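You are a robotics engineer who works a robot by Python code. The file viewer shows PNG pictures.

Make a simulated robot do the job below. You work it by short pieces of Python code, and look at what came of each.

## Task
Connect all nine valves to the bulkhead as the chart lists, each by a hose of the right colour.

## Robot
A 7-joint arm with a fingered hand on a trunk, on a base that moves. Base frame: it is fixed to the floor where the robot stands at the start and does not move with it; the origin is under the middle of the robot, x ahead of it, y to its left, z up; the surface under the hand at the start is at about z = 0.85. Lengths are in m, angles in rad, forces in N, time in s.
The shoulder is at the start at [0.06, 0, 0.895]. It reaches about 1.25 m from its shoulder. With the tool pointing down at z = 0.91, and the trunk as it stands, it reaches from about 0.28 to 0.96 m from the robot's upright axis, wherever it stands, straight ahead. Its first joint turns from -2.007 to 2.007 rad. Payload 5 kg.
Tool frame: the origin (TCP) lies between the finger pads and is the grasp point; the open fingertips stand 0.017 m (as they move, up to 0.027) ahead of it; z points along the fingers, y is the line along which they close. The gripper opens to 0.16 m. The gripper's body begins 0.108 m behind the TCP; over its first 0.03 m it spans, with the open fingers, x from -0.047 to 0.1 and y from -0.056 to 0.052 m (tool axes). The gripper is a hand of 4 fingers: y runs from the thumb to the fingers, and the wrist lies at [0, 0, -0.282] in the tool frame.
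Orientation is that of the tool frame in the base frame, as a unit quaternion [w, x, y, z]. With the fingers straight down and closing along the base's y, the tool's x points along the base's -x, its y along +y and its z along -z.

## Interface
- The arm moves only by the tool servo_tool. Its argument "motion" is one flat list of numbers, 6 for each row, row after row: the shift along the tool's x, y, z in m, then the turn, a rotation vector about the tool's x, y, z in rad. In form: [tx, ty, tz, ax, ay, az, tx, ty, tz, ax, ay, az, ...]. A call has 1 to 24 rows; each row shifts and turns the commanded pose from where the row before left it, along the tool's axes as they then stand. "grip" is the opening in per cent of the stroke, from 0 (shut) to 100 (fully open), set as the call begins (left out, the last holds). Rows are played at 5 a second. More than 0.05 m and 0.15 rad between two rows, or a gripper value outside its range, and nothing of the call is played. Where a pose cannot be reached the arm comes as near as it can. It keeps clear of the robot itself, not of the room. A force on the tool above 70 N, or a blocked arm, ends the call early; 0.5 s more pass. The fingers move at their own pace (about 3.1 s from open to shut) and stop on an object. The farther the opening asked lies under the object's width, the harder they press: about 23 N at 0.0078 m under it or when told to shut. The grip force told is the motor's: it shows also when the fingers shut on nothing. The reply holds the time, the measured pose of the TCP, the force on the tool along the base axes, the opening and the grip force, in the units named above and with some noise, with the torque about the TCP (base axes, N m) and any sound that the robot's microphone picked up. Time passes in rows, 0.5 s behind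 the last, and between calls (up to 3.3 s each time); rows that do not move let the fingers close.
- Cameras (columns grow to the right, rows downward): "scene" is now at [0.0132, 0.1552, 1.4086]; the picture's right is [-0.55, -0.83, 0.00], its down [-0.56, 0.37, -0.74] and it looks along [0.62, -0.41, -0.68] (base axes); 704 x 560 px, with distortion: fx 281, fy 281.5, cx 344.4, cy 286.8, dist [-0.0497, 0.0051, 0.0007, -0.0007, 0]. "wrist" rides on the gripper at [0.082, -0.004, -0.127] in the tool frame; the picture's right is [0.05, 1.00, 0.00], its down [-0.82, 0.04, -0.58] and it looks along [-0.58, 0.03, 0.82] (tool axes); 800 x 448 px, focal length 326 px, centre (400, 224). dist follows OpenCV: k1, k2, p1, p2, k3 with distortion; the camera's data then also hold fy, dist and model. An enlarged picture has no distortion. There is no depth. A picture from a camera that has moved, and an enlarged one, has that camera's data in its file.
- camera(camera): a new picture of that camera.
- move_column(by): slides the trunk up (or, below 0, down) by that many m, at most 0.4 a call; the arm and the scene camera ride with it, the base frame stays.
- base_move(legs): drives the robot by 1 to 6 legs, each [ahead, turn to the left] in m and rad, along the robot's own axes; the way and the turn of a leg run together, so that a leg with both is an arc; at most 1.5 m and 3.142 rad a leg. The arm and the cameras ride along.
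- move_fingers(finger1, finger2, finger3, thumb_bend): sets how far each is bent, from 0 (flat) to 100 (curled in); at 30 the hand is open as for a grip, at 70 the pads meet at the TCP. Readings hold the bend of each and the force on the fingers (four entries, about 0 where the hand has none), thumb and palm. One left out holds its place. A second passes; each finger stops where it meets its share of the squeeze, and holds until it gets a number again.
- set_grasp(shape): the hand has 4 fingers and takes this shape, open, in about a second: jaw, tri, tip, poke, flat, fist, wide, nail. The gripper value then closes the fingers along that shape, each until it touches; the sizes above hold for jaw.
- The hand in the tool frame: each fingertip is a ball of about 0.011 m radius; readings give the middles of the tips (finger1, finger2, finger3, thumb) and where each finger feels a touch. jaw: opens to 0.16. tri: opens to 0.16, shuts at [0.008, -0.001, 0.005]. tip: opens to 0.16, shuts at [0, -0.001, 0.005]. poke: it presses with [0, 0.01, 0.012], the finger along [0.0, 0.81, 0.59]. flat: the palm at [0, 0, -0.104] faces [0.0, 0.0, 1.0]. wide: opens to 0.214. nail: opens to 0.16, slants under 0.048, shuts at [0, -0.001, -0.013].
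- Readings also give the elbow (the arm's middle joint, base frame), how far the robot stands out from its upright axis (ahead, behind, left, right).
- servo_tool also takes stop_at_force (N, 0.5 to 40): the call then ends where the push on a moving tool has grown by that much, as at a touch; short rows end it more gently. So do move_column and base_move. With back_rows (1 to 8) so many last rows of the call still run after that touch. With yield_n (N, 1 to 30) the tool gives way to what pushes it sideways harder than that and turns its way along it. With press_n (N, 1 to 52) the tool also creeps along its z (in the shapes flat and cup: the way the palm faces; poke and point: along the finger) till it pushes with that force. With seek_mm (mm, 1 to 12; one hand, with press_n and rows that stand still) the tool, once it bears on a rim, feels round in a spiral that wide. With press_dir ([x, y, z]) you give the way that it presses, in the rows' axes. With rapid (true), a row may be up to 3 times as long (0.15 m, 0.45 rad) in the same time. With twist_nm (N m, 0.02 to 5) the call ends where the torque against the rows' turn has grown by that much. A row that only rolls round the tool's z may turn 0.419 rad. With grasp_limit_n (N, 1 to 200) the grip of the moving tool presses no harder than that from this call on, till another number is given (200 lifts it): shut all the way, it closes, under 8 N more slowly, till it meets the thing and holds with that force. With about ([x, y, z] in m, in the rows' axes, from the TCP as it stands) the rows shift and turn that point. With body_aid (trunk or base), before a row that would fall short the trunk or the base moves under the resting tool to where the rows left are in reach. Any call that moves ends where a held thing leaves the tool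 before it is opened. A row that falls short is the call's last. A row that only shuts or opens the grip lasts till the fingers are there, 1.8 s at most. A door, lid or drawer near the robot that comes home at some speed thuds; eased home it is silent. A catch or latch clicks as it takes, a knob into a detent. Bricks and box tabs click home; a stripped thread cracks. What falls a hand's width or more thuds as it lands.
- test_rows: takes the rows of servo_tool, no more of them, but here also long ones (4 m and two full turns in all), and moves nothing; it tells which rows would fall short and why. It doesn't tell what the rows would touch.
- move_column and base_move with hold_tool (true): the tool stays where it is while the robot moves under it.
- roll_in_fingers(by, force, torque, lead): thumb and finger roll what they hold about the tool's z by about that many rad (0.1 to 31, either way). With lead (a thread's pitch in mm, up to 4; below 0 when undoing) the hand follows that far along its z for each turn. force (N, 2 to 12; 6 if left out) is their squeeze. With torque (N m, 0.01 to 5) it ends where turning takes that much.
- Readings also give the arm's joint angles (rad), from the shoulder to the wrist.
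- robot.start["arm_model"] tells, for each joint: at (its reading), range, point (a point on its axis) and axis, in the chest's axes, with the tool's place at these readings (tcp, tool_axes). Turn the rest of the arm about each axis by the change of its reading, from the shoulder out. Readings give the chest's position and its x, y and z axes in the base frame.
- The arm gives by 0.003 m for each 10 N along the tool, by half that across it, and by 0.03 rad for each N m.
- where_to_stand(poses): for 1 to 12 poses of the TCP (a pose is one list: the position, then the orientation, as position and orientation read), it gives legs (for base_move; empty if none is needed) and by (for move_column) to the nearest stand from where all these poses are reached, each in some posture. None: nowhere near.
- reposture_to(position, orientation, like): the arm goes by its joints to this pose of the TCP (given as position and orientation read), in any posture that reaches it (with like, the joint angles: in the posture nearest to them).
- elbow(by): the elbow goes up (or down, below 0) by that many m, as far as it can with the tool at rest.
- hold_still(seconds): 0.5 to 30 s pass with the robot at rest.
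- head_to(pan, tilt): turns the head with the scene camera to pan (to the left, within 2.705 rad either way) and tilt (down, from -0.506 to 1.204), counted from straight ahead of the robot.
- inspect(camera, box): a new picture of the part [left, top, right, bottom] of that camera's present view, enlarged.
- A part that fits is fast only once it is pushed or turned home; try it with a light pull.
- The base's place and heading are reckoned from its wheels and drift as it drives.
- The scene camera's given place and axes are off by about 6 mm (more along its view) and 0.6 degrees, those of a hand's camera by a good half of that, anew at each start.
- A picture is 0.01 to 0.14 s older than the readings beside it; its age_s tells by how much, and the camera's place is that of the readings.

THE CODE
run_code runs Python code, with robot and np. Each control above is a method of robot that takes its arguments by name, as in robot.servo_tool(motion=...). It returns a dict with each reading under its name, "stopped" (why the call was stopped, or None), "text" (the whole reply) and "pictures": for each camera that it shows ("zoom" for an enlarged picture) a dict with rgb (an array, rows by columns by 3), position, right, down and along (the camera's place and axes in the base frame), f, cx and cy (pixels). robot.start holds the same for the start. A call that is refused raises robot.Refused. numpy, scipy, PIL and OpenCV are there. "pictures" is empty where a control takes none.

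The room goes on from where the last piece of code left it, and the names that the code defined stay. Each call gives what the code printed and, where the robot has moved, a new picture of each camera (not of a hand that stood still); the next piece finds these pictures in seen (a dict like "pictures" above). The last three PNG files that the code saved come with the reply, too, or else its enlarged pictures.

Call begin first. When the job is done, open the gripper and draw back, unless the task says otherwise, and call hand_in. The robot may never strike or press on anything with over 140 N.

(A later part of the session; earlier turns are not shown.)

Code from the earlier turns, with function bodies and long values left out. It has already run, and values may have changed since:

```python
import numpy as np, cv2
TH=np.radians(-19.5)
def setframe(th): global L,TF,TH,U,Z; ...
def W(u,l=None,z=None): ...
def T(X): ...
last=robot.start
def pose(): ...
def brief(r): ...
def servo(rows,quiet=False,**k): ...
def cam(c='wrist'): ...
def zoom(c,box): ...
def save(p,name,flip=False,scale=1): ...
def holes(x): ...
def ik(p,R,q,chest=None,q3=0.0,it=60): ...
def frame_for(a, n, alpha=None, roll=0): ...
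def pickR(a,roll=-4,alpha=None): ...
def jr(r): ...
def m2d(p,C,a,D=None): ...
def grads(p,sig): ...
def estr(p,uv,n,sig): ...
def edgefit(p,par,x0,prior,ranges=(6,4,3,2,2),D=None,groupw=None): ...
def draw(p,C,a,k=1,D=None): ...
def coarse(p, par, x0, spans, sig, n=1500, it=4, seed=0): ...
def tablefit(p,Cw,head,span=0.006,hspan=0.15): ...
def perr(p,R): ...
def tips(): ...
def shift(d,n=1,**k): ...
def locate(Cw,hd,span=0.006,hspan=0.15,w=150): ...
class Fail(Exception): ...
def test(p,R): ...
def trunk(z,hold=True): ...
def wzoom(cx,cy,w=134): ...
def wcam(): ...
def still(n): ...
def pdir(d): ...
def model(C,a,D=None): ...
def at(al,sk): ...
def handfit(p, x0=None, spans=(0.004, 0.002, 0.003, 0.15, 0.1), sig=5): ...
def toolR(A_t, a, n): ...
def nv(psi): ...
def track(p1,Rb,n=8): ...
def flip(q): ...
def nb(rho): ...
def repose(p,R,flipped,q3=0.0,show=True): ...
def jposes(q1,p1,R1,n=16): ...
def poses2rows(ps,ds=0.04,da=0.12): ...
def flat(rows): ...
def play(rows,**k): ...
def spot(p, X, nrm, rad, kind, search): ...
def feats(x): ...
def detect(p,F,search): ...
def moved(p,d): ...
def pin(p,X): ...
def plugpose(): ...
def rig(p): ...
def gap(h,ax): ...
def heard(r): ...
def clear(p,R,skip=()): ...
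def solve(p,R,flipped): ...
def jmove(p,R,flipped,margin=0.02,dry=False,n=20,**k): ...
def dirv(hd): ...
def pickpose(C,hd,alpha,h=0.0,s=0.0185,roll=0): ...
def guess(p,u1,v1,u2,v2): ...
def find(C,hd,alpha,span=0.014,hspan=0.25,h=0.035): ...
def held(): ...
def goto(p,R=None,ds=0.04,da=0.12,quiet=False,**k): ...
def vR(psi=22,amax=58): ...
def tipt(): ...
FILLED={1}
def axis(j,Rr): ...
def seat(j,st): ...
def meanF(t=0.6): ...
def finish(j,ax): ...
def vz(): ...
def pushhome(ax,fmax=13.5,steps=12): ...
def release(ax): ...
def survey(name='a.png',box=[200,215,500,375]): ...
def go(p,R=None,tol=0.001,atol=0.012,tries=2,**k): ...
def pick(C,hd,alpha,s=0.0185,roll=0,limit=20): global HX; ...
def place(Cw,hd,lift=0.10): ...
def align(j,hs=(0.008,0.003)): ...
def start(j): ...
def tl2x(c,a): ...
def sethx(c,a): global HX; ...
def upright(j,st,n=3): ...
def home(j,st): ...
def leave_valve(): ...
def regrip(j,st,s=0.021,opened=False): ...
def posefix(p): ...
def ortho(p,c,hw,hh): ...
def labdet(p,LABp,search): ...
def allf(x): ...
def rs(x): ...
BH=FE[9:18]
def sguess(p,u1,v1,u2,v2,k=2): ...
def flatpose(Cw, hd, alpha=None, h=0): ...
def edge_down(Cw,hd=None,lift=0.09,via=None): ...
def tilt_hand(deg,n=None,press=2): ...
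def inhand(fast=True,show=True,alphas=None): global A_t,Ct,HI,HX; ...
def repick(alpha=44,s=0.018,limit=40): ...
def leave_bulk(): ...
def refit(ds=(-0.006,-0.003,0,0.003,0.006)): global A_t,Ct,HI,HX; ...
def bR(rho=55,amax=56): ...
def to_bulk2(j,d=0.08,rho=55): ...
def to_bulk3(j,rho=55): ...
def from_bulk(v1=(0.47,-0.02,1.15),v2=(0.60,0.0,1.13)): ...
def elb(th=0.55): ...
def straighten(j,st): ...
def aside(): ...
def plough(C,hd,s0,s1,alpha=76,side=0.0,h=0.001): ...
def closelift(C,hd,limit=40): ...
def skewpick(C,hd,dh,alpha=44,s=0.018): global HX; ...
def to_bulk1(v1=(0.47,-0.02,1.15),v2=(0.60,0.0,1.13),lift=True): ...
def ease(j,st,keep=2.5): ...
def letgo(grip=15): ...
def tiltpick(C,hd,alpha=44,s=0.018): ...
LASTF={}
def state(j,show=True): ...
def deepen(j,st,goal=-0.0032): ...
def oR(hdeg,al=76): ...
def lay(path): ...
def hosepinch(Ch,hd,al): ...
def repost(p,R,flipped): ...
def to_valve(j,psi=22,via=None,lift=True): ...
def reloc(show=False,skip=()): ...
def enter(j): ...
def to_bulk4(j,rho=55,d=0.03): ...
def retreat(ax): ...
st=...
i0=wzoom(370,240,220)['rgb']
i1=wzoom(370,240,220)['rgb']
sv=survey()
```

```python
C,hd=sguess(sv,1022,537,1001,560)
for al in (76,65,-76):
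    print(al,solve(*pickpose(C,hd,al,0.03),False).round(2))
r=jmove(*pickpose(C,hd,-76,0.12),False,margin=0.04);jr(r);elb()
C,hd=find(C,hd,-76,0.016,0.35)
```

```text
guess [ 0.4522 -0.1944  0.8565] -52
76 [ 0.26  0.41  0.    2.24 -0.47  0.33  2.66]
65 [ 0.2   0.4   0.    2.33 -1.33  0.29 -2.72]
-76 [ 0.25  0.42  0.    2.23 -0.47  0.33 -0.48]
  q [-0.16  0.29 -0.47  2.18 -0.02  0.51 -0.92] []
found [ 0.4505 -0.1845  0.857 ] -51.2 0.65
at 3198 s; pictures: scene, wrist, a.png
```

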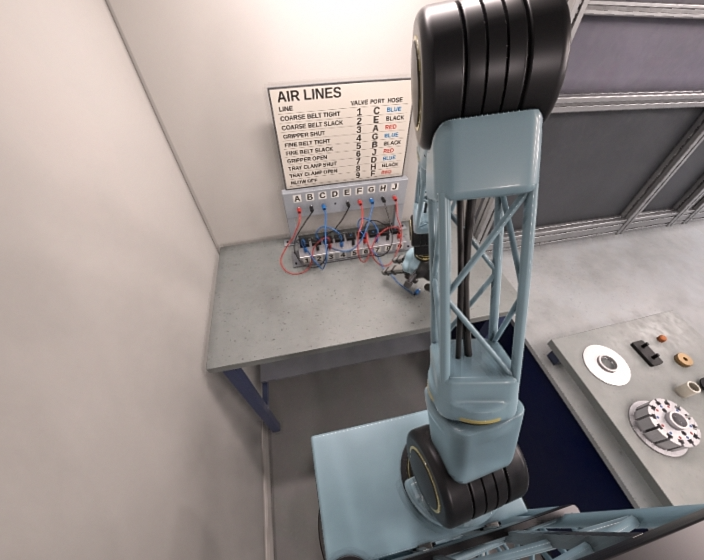

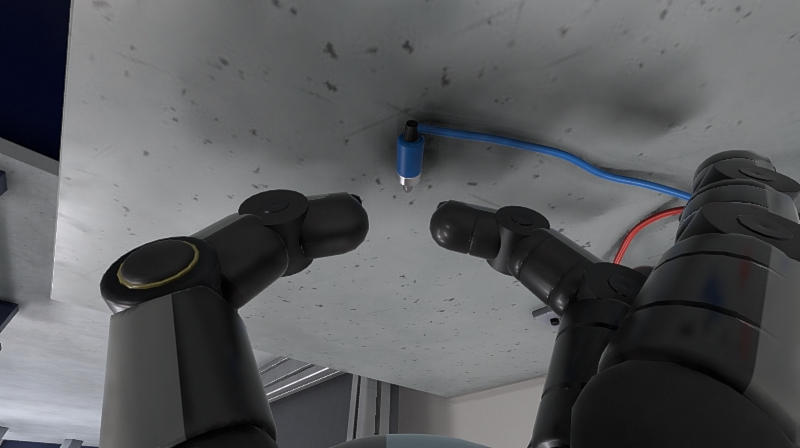

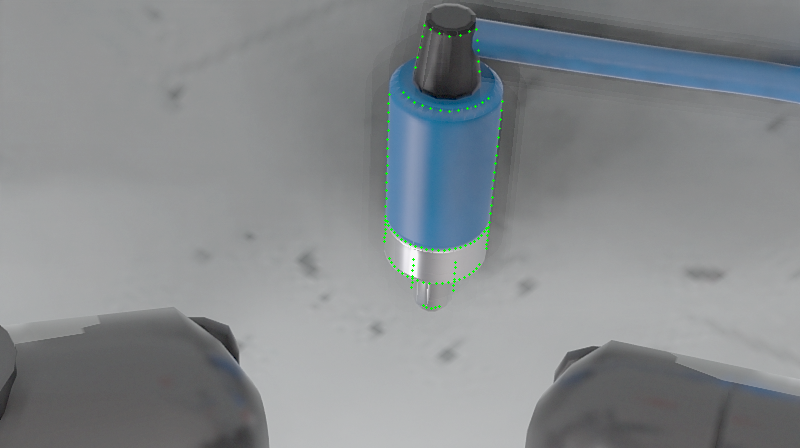

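```python
C,hd=pick(C,hd,-76,s=0.015,roll=-1,limit=40)
Cn=W(0.365,-0.10,0.8565);hn=TH-np.radians(100)
go(*pickpose(Cn,hn,-76,0.04,0.015,-1),tol=0.004,atol=0.03,stop_at_force=4);elb()
go(*pickpose(Cn,hn,-76,0.012,0.015,-1),tol=0.002,atol=0.02,stop_at_force=4)
r=shift(-0.02*Z,10,stop_at_force=2);print(tips(),r['finger forces'])
save(wzoom(397,205,240),'a.png')
```

```text
touch: tips z [0.8597 0.8612 0.8711 0.8629] [0.3, 0.0, 0.0, 0.1, 0.9, 0.0]
[7.0, 74.0, 17.0, 59.0] [[0.0312, 0.1185, -0.0109], [0.0007, 0.0128, -0.0112], [-0.0301, 0.1076, -0.002], [-0.0005, -0.0172, -0.0141]] 0.005 [4.2, 4.1, 0.1, 0.1, 3.9, 0.0] 5.0
[1.0, 74.0, 2.0, 59.0] [[0.0291, 0.1251, -0.0138], [0.0007, 0.0128, -0.0112], [-0.0294, 0.1246, -0.0151], [-0.0002, -0.0166, -0.0128]] 0.1283 [0.0, 8.5, 0.0, 0.0, 8.4, 0.0] 8.7
elbow [-0.39  0.38 -0.5   2.33 -0.16  0.48  0.24]
t 3219.6 T [ 0.3718 -0.0889  0.8539] F [-0.4  0.2  0.6] M [ 0.04 -0.11 -0.02] w 0.1285 gf 8.7 stop stopped in row 6: the force on the tool changed by as much as was asked; the commanded pose now lies on the row's line, as far along as the tool got
[[ 0.5002 -0.0792  0.8633]
 [ 0.3825 -0.0881  0.8659]
 [ 0.4928 -0.1352  0.8811]
 [ 0.3556 -0.0832  0.866 ]] [0.1, 9.0, 0.0, 0.0, 8.8, 0.1]
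at 3220 s; pictures: scene, wrist, a.png
```

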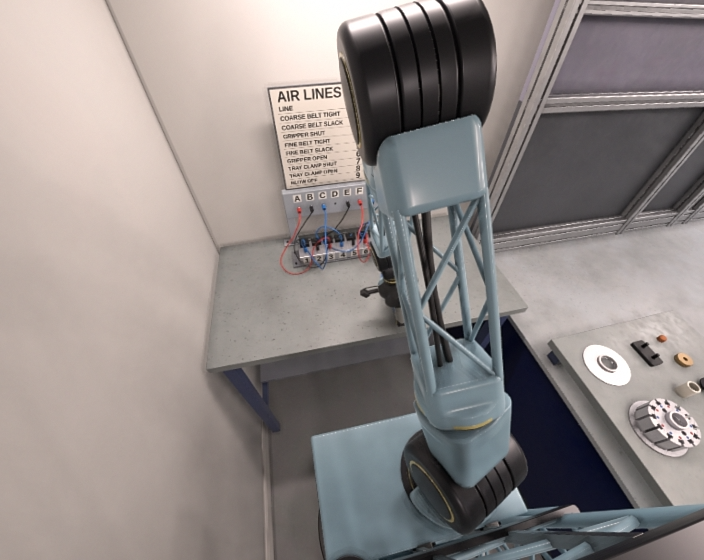

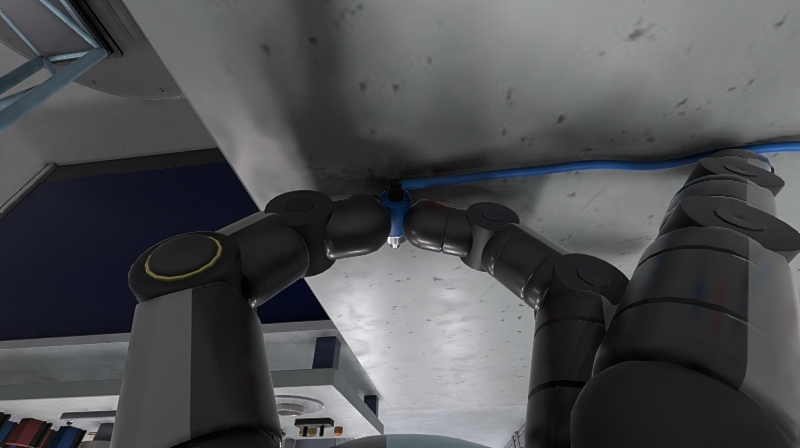

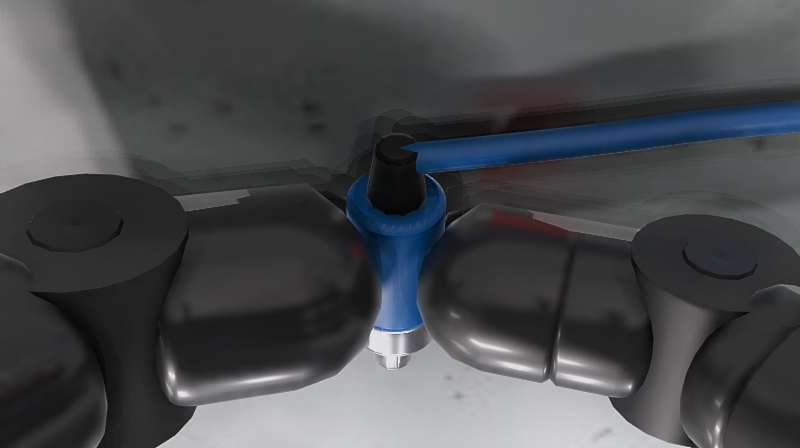

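```python
r=servo(still(3),grip=15,quiet=True);r=servo(still(2),grip=15,quiet=True)
shift(0.025*Z,6)
C,hd,inf=locate(Cn,hn,0.014,0.5,220);print('lies at',T(C),round(np.degrees(hd-TH),1),round(inf['inl'],2));save(inf['im'],'a.png')
```

```text
t 3223.4 T [ 0.37   -0.0878  0.879 ] F [0.1 0.5 0. ] M [ 0.01 -0.02  0.  ] w 0.0249 gf 0.1 stop None
lies at [ 0.3673 -0.1038  0.857 ] -98.1 0.75
at 3224 s; pictures: scene, wrist, a.png
```

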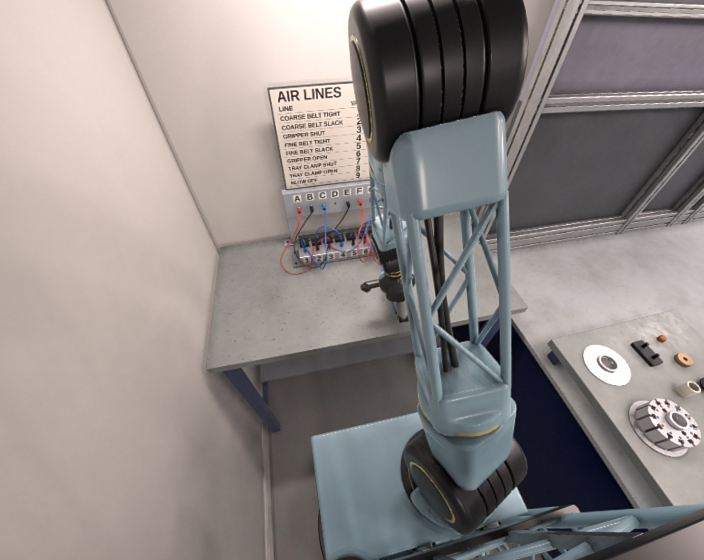

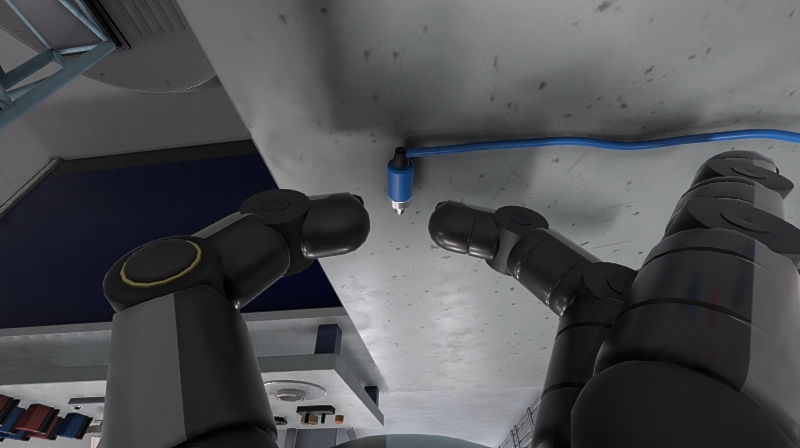

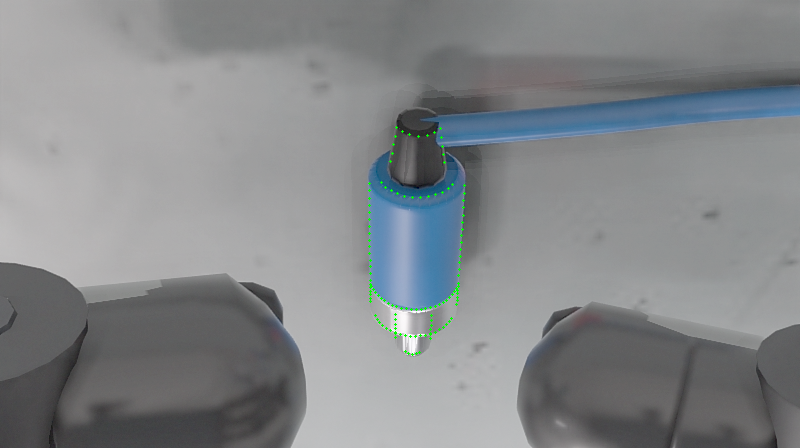

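```python
p0,R=pose();go(p0+0.11*Z,R,tol=0.005,atol=0.04)
r=jmove(*pickpose(C,hd,42,0.13),False,margin=0.04);jr(r);elb()
C,hd=find(C,hd,42,0.012,0.25)
tiltpick(C,hd,41,0.0195)
```

```text
q [-0.33  0.37 -0.11  2.25 -0.86  1.09 -2.15] []
found [ 0.3704 -0.1047  0.8578] -98.1 0.85
skew 0
touch: tips z [0.8873 0.8621 0.8408 0.8642] [0.0, 0.0, 0.2, 0.0, 1.1, 0.1]
[19.0, 74.0, 20.0, 59.0] [[0.0293, 0.1059, 0.0006], [0.0007, 0.0115, -0.0123], [-0.0295, 0.1025, 0.0004], [-0.0002, -0.0167, -0.0141]] 0.0057 [0.0, 3.8, 0.1, 0.0, 3.6, 0.0] 3.0
[2.0, 74.0, 0.0, 59.0] [[0.0308, 0.123, -0.0125], [0.0, 0.0109, -0.0116], [-0.0297, 0.1258, -0.0161], [-0.0002, -0.0167, -0.0141]] 0.1278 [0.0, 8.4, 0.0, 0.0, 8.3, 0.0] 7.9
hand [ 1.4  -3.16  7.04] [39.6 -2.5] 0.63
at 3249 s; pictures: scene, wrist, a.png, b.png
```

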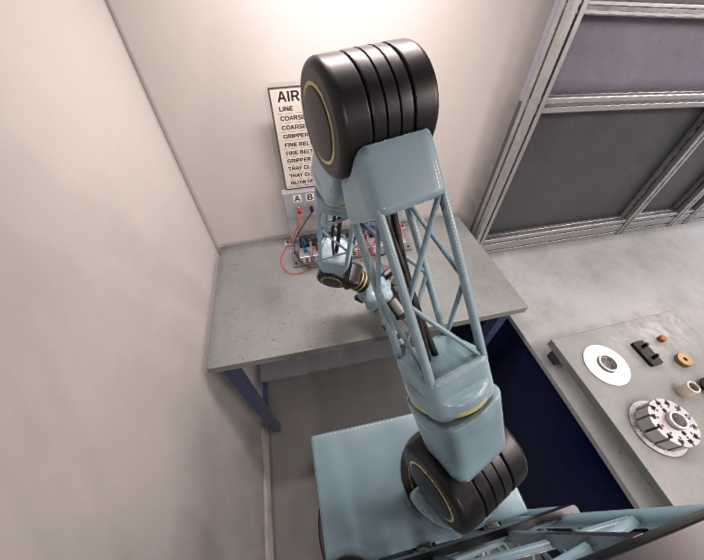

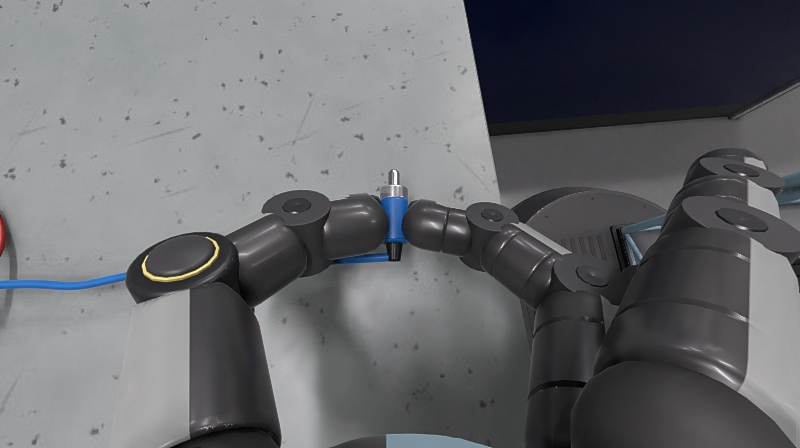

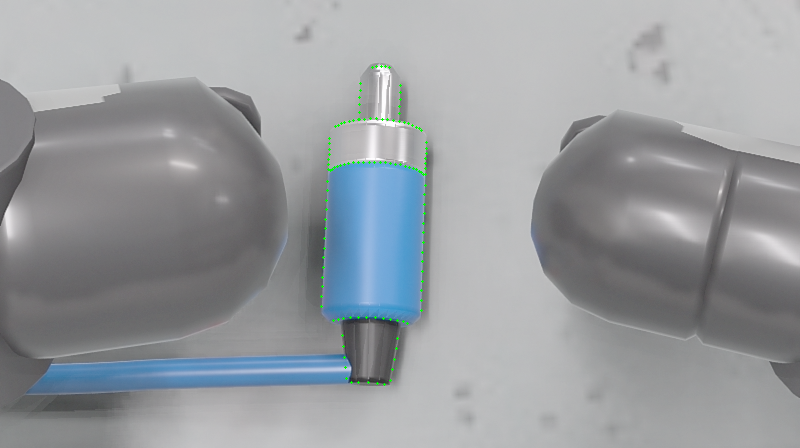

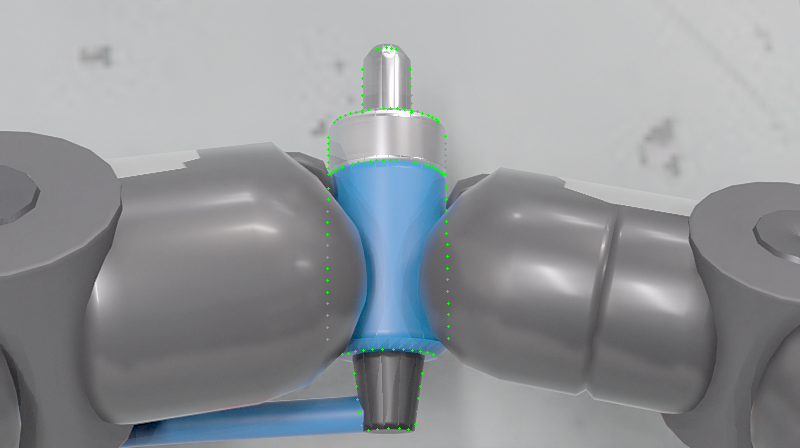

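```python
to_bulk1(v1=(0.49,-0.08,1.12),v2=(0.60,-0.04,1.125))
brief(last)
save(zoom('scene',[300,190,440,300]),'b.png')
```

```text
hand [ 1.72 -3.08  7.53] [43.6 -1.6] 0.73
t 3270.9 T [ 0.6    -0.0407  1.126 ] F [ 0.8 -0.4  0.6] M [-0.02  0.02  0.01] w 0.1291 gf 8.1 stop None
at 3271 s; pictures: scene, wrist, b.png
```

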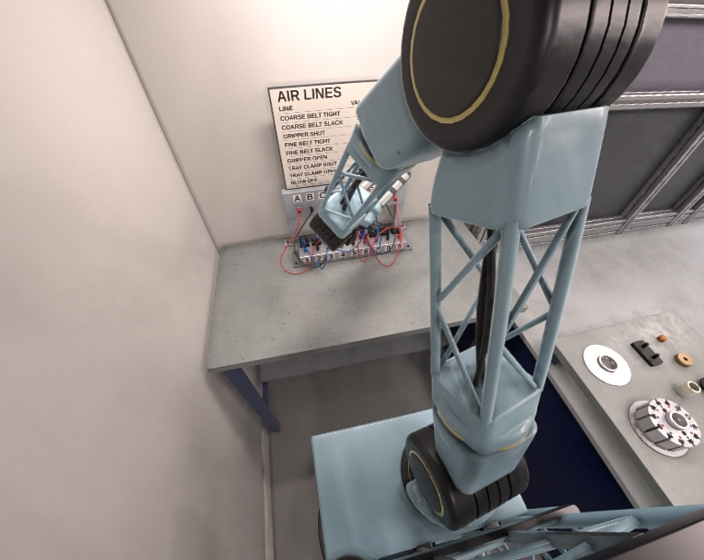

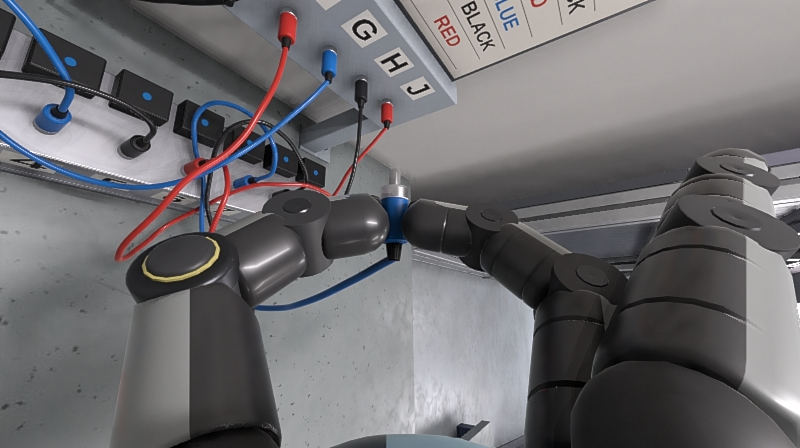

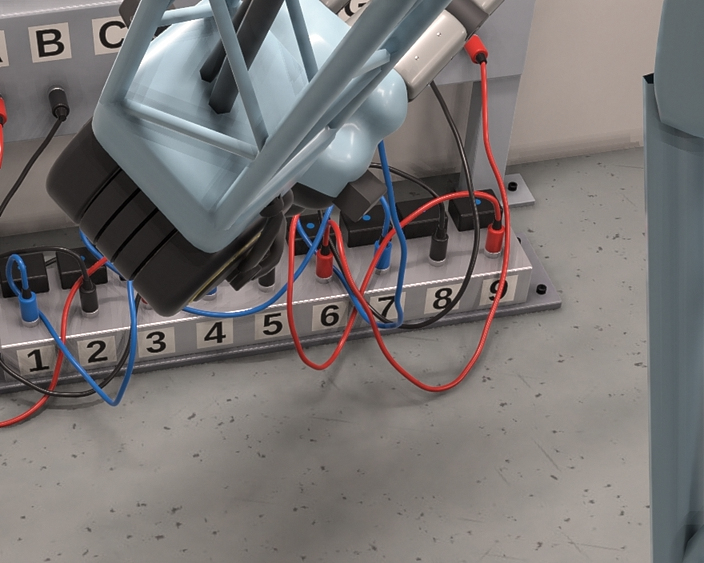

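```python
to_bulk2(12,d=0.10,rho=56)
brief(last);print(last['finger forces'],last['elbow'] if 'elbow' in last else '')
save(zoom('scene',[270,190,410,300]),'b.png')
```

```text
clear (0.0054, 'panel', 3)
  q [-0.27  0.56  0.12  2.04  1.29 -1.03 -0.11] []
t 3280.3 T [0.6635 0.0391 1.021 ] F [-0.6  0.5 -0.4] M [ 0.04 -0.01  0.  ] w 0.129 gf 8.1 stop None
[0.1, 8.3, 0.1, 0.0, 8.2, 0.0] [0.2254, 0.0059, 1.5]
at 3280 s; pictures: scene, wrist, b.png
```

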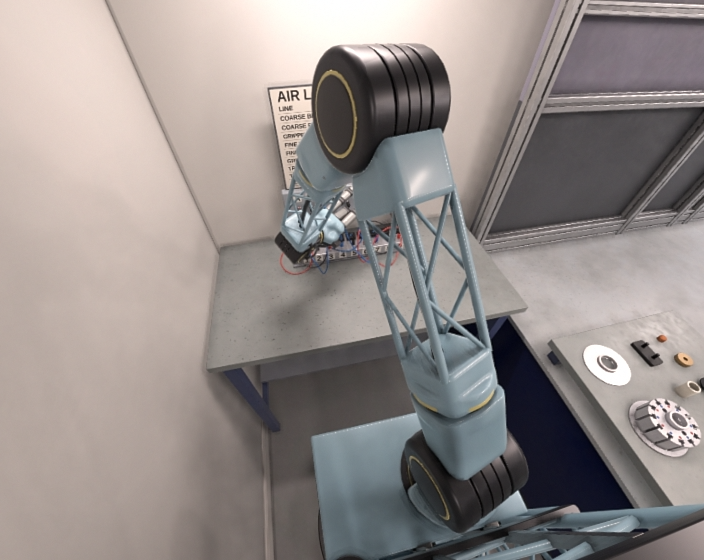

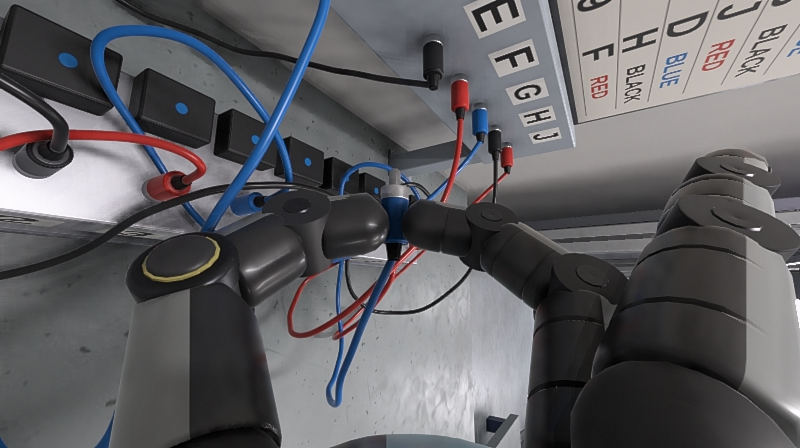

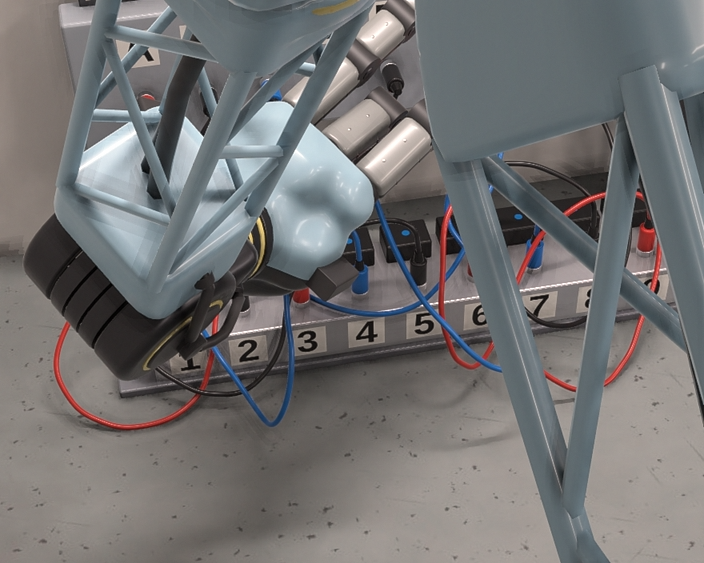

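```python
ims=[]
for d in (0.06,0.035):
    inhand();Rb=bR(56)
    r=go(BH[3]+0.003*L-d*U-Rb@tipt(),Rb,tol=0.003,atol=0.02,stop_at_force=4);print(T(meanF()).round(1),last['finger forces'])
    ims.append(cam()['rgb'])
save(ims[0],'a.png')
F,Rr,p=reloc(True,FILLED);LASTF[12]=(F,Rr)
```

```text
hand [ 1.73 -3.08  7.58] [44.1 -1.5] 0.7
[-0.1  0.  -0.2] [0.1, 8.2, 0.1, 0.0, 8.3, 0.0]
hand [ 1.8  -3.08  7.87] [44.4 -1.5] 0.73
[-0.1 -0.1  0. ] [0.0, 8.2, 0.1, 0.1, 8.2, 0.0]
reloc [12, 19, 20, 24, 39, 40, 41, 42, 43] rms 0.04 d [ 1.  -4.6  0.2] [0.27 0.05 0.35] sd [0.23 0.16 0.18]
at 3285 s; pictures: scene, wrist, a.png
```

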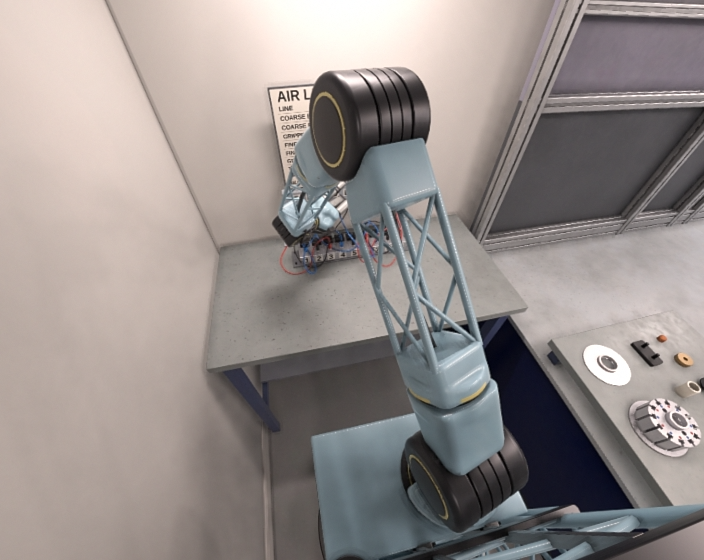

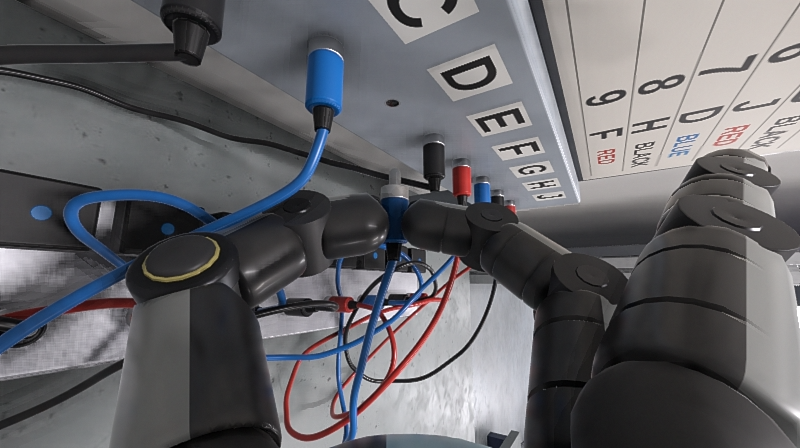

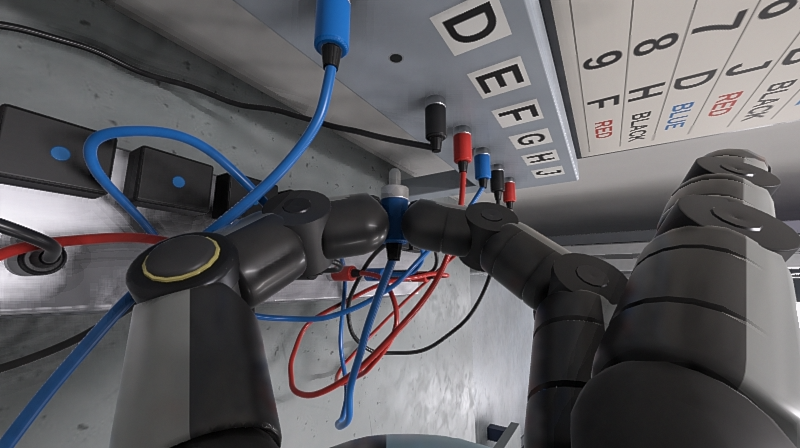

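```python
inhand();Rb=bR(56)
r=go(F[12]-0.014*U-Rb@tipt(),Rb,tol=0.002,atol=0.02,stop_at_force=4);print(T(meanF()).round(1),last['finger forces'])
F,Rr,p=reloc(True,FILLED);LASTF[12]=(F,Rr)
st=state(12)
save(wzoom(350,195,300),'a.png')
```

```text
hand [ 1.68 -3.15  7.49] [43.5 -1.3] 0.65
[-0.4  0.3 -0.2] [0.0, 8.3, 0.0, 0.0, 8.3, 0.1]
reloc [12, 19, 26, 38, 39, 40, 41, 42, 43] rms 0.04 d [-0.6 -3.  -0.2] [0.23 0.03 0.32] sd [0.16 0.13 0.11]
  h 15.0 lat [-0.  -1.  -0.3] tilt 0.1 alpha 43.1 inl 0.60 sd 0.2
at 3288 s; pictures: scene, wrist, a.png
```

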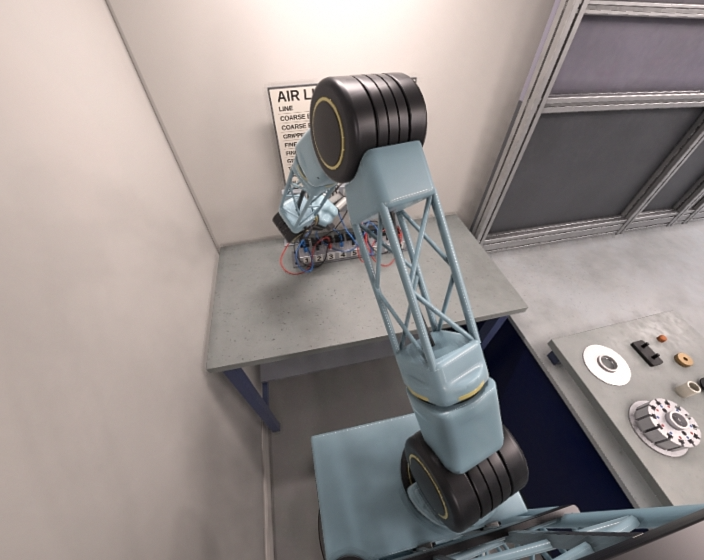

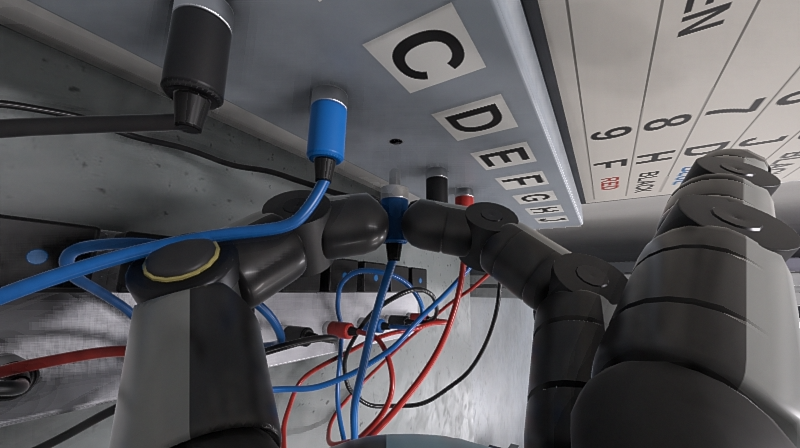

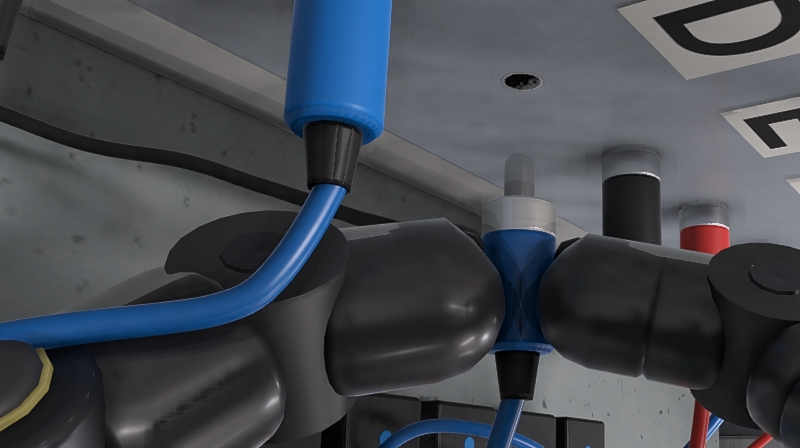

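```python
st=align(12);print(T(meanF()).round(1),last['finger forces'])
st=enter(12)
print(last['finger forces'],last.get('touch'))
save(wzoom(350,195,300),'a.png')
```

```text
h 15.1 lat [-0.  -0.9 -0.2] tilt 0.5 alpha 42.8 inl 0.59 sd 0.2
  h 9.1 lat [ 0.  -0.4  1. ] tilt 0.4 alpha 42.8 inl 0.63 sd 0.3
  h 2.6 lat [-0.   0.7  0. ] tilt 0.5 alpha 43.7 inl 0.65 sd 0.1
[-0.6 -0.1 -0.2] [0.0, 8.2, 0.1, 0.1, 8.2, 0.1]
  h 2.7 lat [-0.   0.8  0.1] tilt 0.1 alpha 43.1 inl 0.65 sd 0.1
  h -1.5 lat [-0.   0.3 -0.2] tilt 2.7 alpha 45.9 inl 0.65 sd 0.2
[ 0.2 -0.2  1.3]
[0.1, 8.0, 0.0, 0.0, 8.8, 0.0] [None, [-0.0025, 0.004, -0.0037], None, [-0.0028, -0.0085, -0.0013]]
at 3295 s; pictures: scene, wrist, a.png
```

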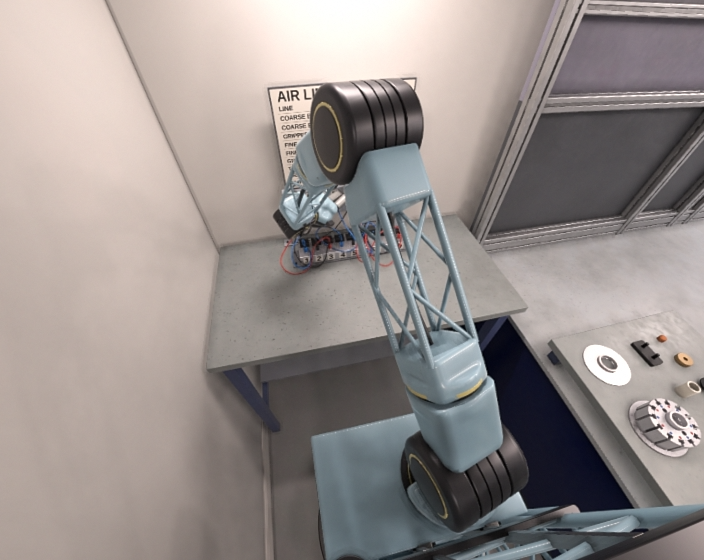

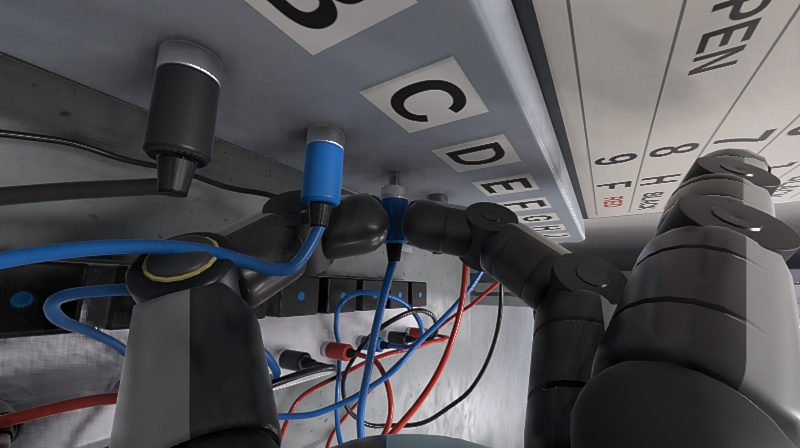

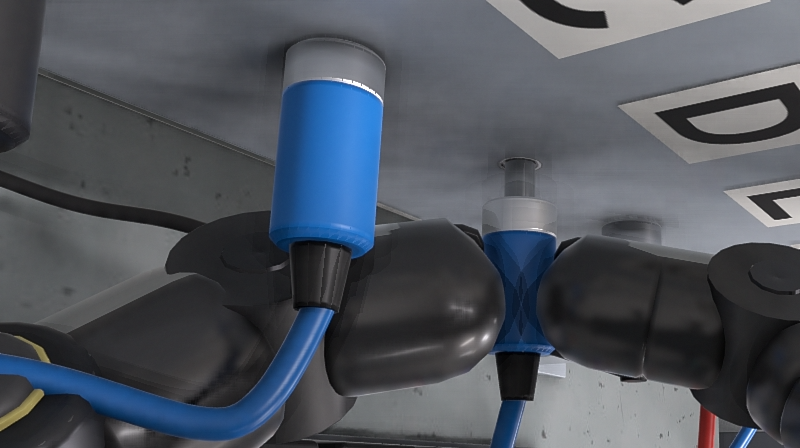

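```python
st=deepen(12,st)
print(last['finger forces'])
save(wzoom(380,205,240),'a.png',True)
```

```text
h -1.4 lat [0.  0.8 0.5] tilt 0.4 alpha 43.7 inl 0.62 sd 0.2
   F [-3.7 -0.1 -0.5] slip 0.2
  h -2.9 lat [0.  2.8 1.9] tilt 2.3 alpha 41.0 inl 0.58 sd 0.2
   F [-6.6 -0.5 -0.4] slip -0.2
  h -2.9 lat [0.  0.4 0.2] tilt 0.6 alpha 43.3 inl 0.55 sd 0.2
   F [-5.7  0.2 -0.5] slip 0.6
  h -3.9 lat [0.  0.6 0.3] tilt 4.7 alpha 47.9 inl 0.53 sd 0.2
   F [-2.8 -0.3 -0.4] slip 2.5
  h -3.8 lat [0.  0.4 0.3] tilt 3.9 alpha 47.0 inl 0.50 sd 0.2
   F [-2.9 -0.2 -0.8] slip 1.5
[0.0, 8.0, 0.1, 0.1, 8.1, 0.0]
at 3303 s; pictures: scene, wrist, a.png
```

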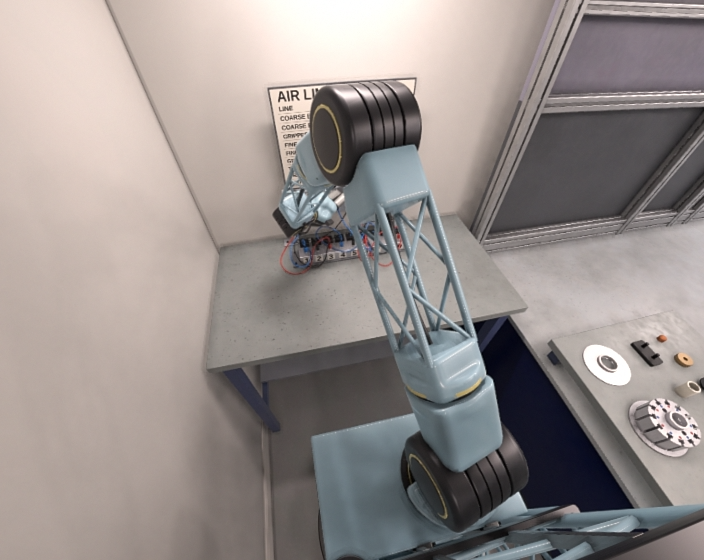

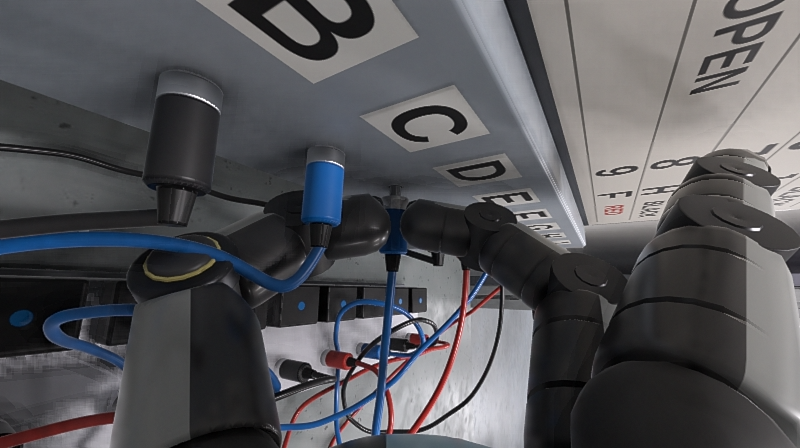

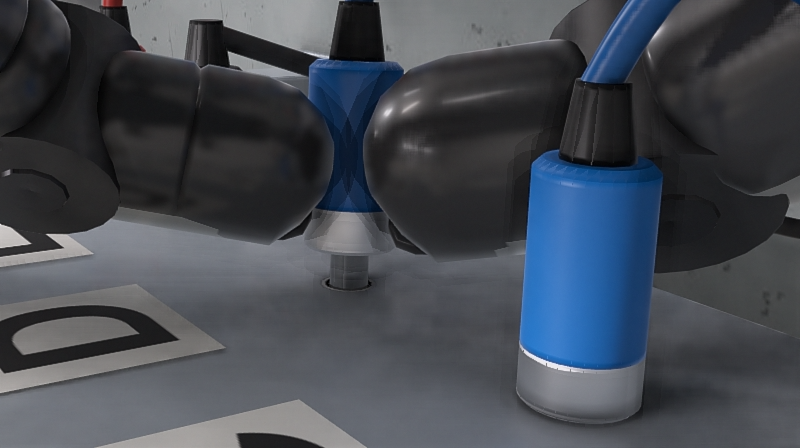

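```python
st=ease(12,st)
st=regrip(12,st,opened=True)
save(wzoom(380,205,240),'a.png',True)
```

```text
h -3.7 lat [0.  0.1 0.1] tilt 3.4 alpha 46.5 inl 0.79 sd 0.2
  h -3.8 lat [0.  0.3 0.1] tilt 3.8 alpha 46.9 inl 0.78 sd 0.2
  h -3.5 lat [0.  0.1 0. ] tilt 1.8 alpha 44.9 inl 0.76 sd 0.3
   [0.0, 20.7, 0.1, 0.0, 20.7, 0.0] [None, [0.0001, 0.0061, -0.011], None, [-0.0003, -0.0067, -0.0141]] [-3.7 -0.2 -1.3]
  h -3.3 lat [0.  0.2 0.1] tilt 1.0 alpha 44.2 inl 0.63 sd 0.3
at 3311 s; pictures: scene, wrist, b.png, a.png
```

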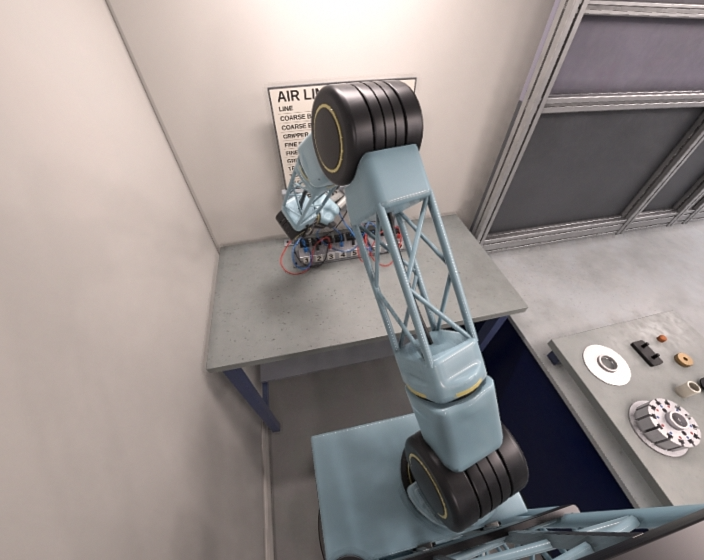

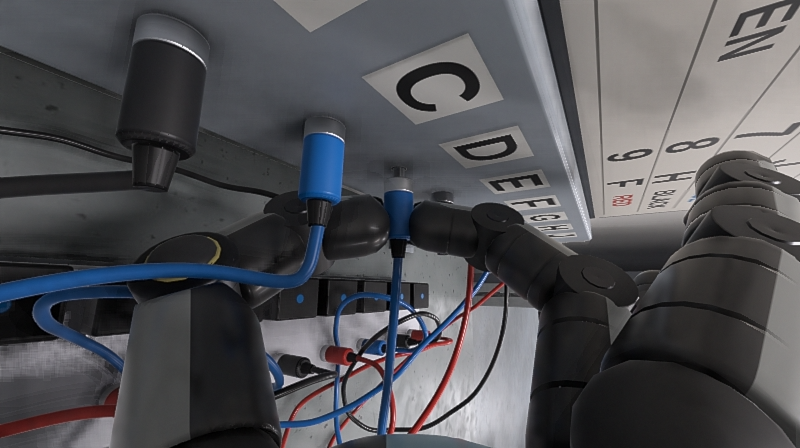

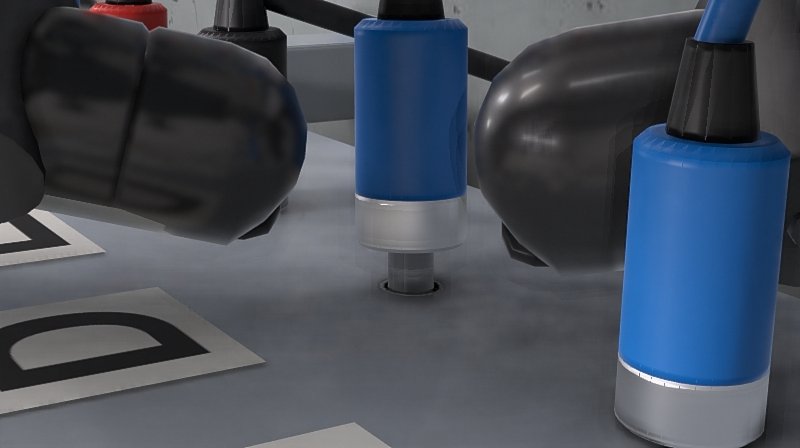

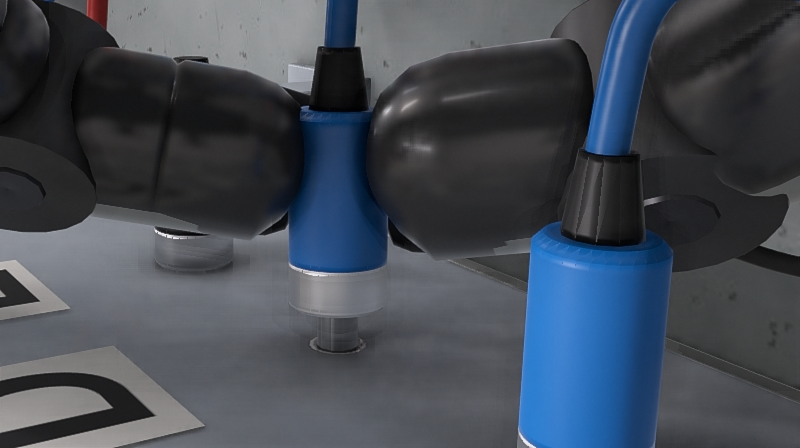

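```python
RET=[(0.005,0.02),(0.004,0.03),(0.002,0.04)]
home(12,st)
print(FILLED)
```

```text
push [-6.7  0.1 -0.7] [];   push [-12.9   0.1   0.9] [];   push [-10.1   0.3   0.5] ['heard: snap'];   push [-8.9  0.5 -0.8] [];   push [-19.1  -0.3  -0.5] [];
  h -9.0 lat [-0.  -0.7 -0.4] tilt 0.6 alpha 42.6 inl 0.62 sd 0.7
t 3320.1 T [0.7517 0.0388 1.0185] F [0.4 0.  0. ] M [ 0.01  0.06 -0.01] w 0.0185 gf 0.1 stop None
[]
t 3321.9 T [0.723  0.043  1.0209] F [ 0.3 -0.2 -0.1] M [-0.02 -0.02  0.  ] w 0.0185 gf 0.0 stop None
[]
t 3323.9 T [0.6826 0.0445 1.0237] F [-0.1  0.4  0.4] M [ 0.   -0.01  0.  ] w 0.0185 gf 0.1 stop None
[]
{0, 1, 2, 3, 4, 5, 6, 7, 8, 9, 10, 11, 12, 13, 14, 15, 16, 17}
at 3324 s; pictures: scene, wrist, a.png
```

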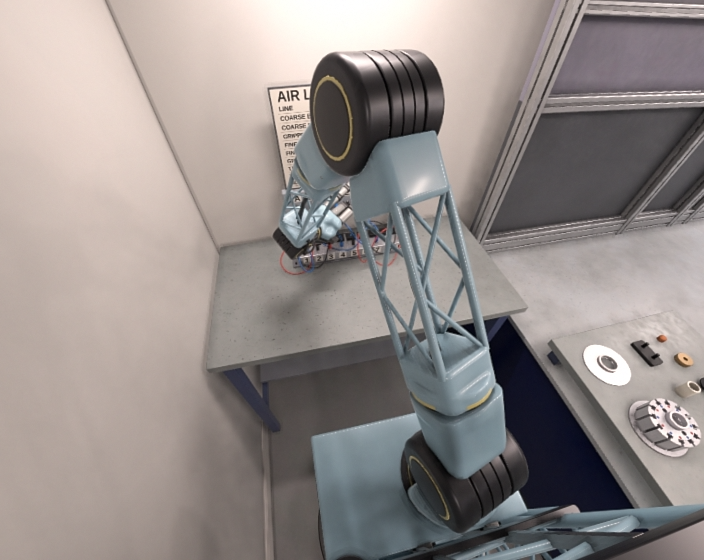

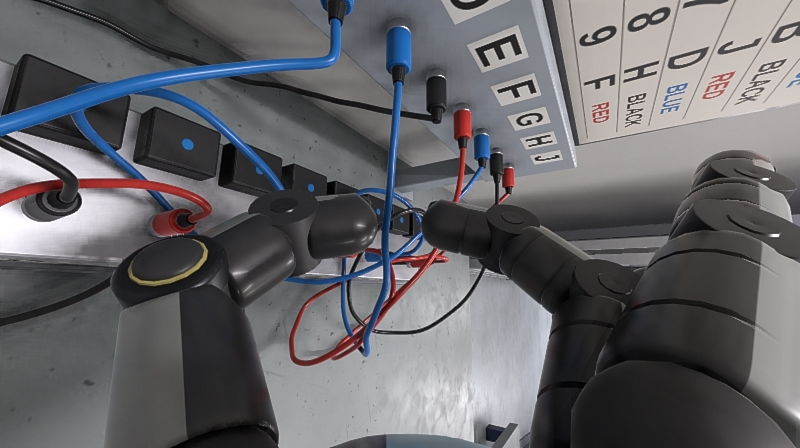

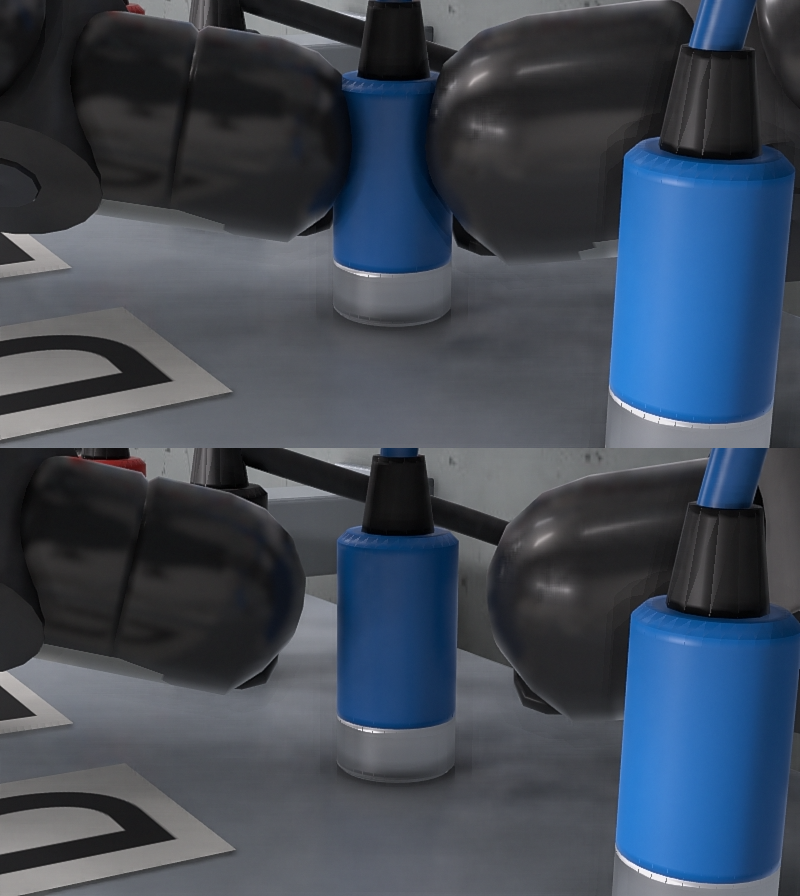

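```python
r=shift(-0.03*U+0.03*Z,4,stop_at_force=4)
servo(still(1),grip=16)
from_bulk();elb();aside();sv=survey()
save(zoom('scene',[275,190,415,285]),'b.png',scale=2)
```

```text
t 3326.3 T [0.6526 0.0446 1.0538] F [0.6 0.1 0.2] M [-0.02 -0.01 -0.02] w 0.0185 gf 0.0 stop None
t 3326.8 T [0.6528 0.0447 1.0538] F [ 0.1 -0.7 -0.1] M [-0.02  0.02 -0.02] w 0.0235 gf 0.0 stop None
  q [ 0.15  0.44 -0.35  1.85 -0.79  0.96 -2.75] []
at 3347 s; pictures: scene, wrist, a.png, b.png
```

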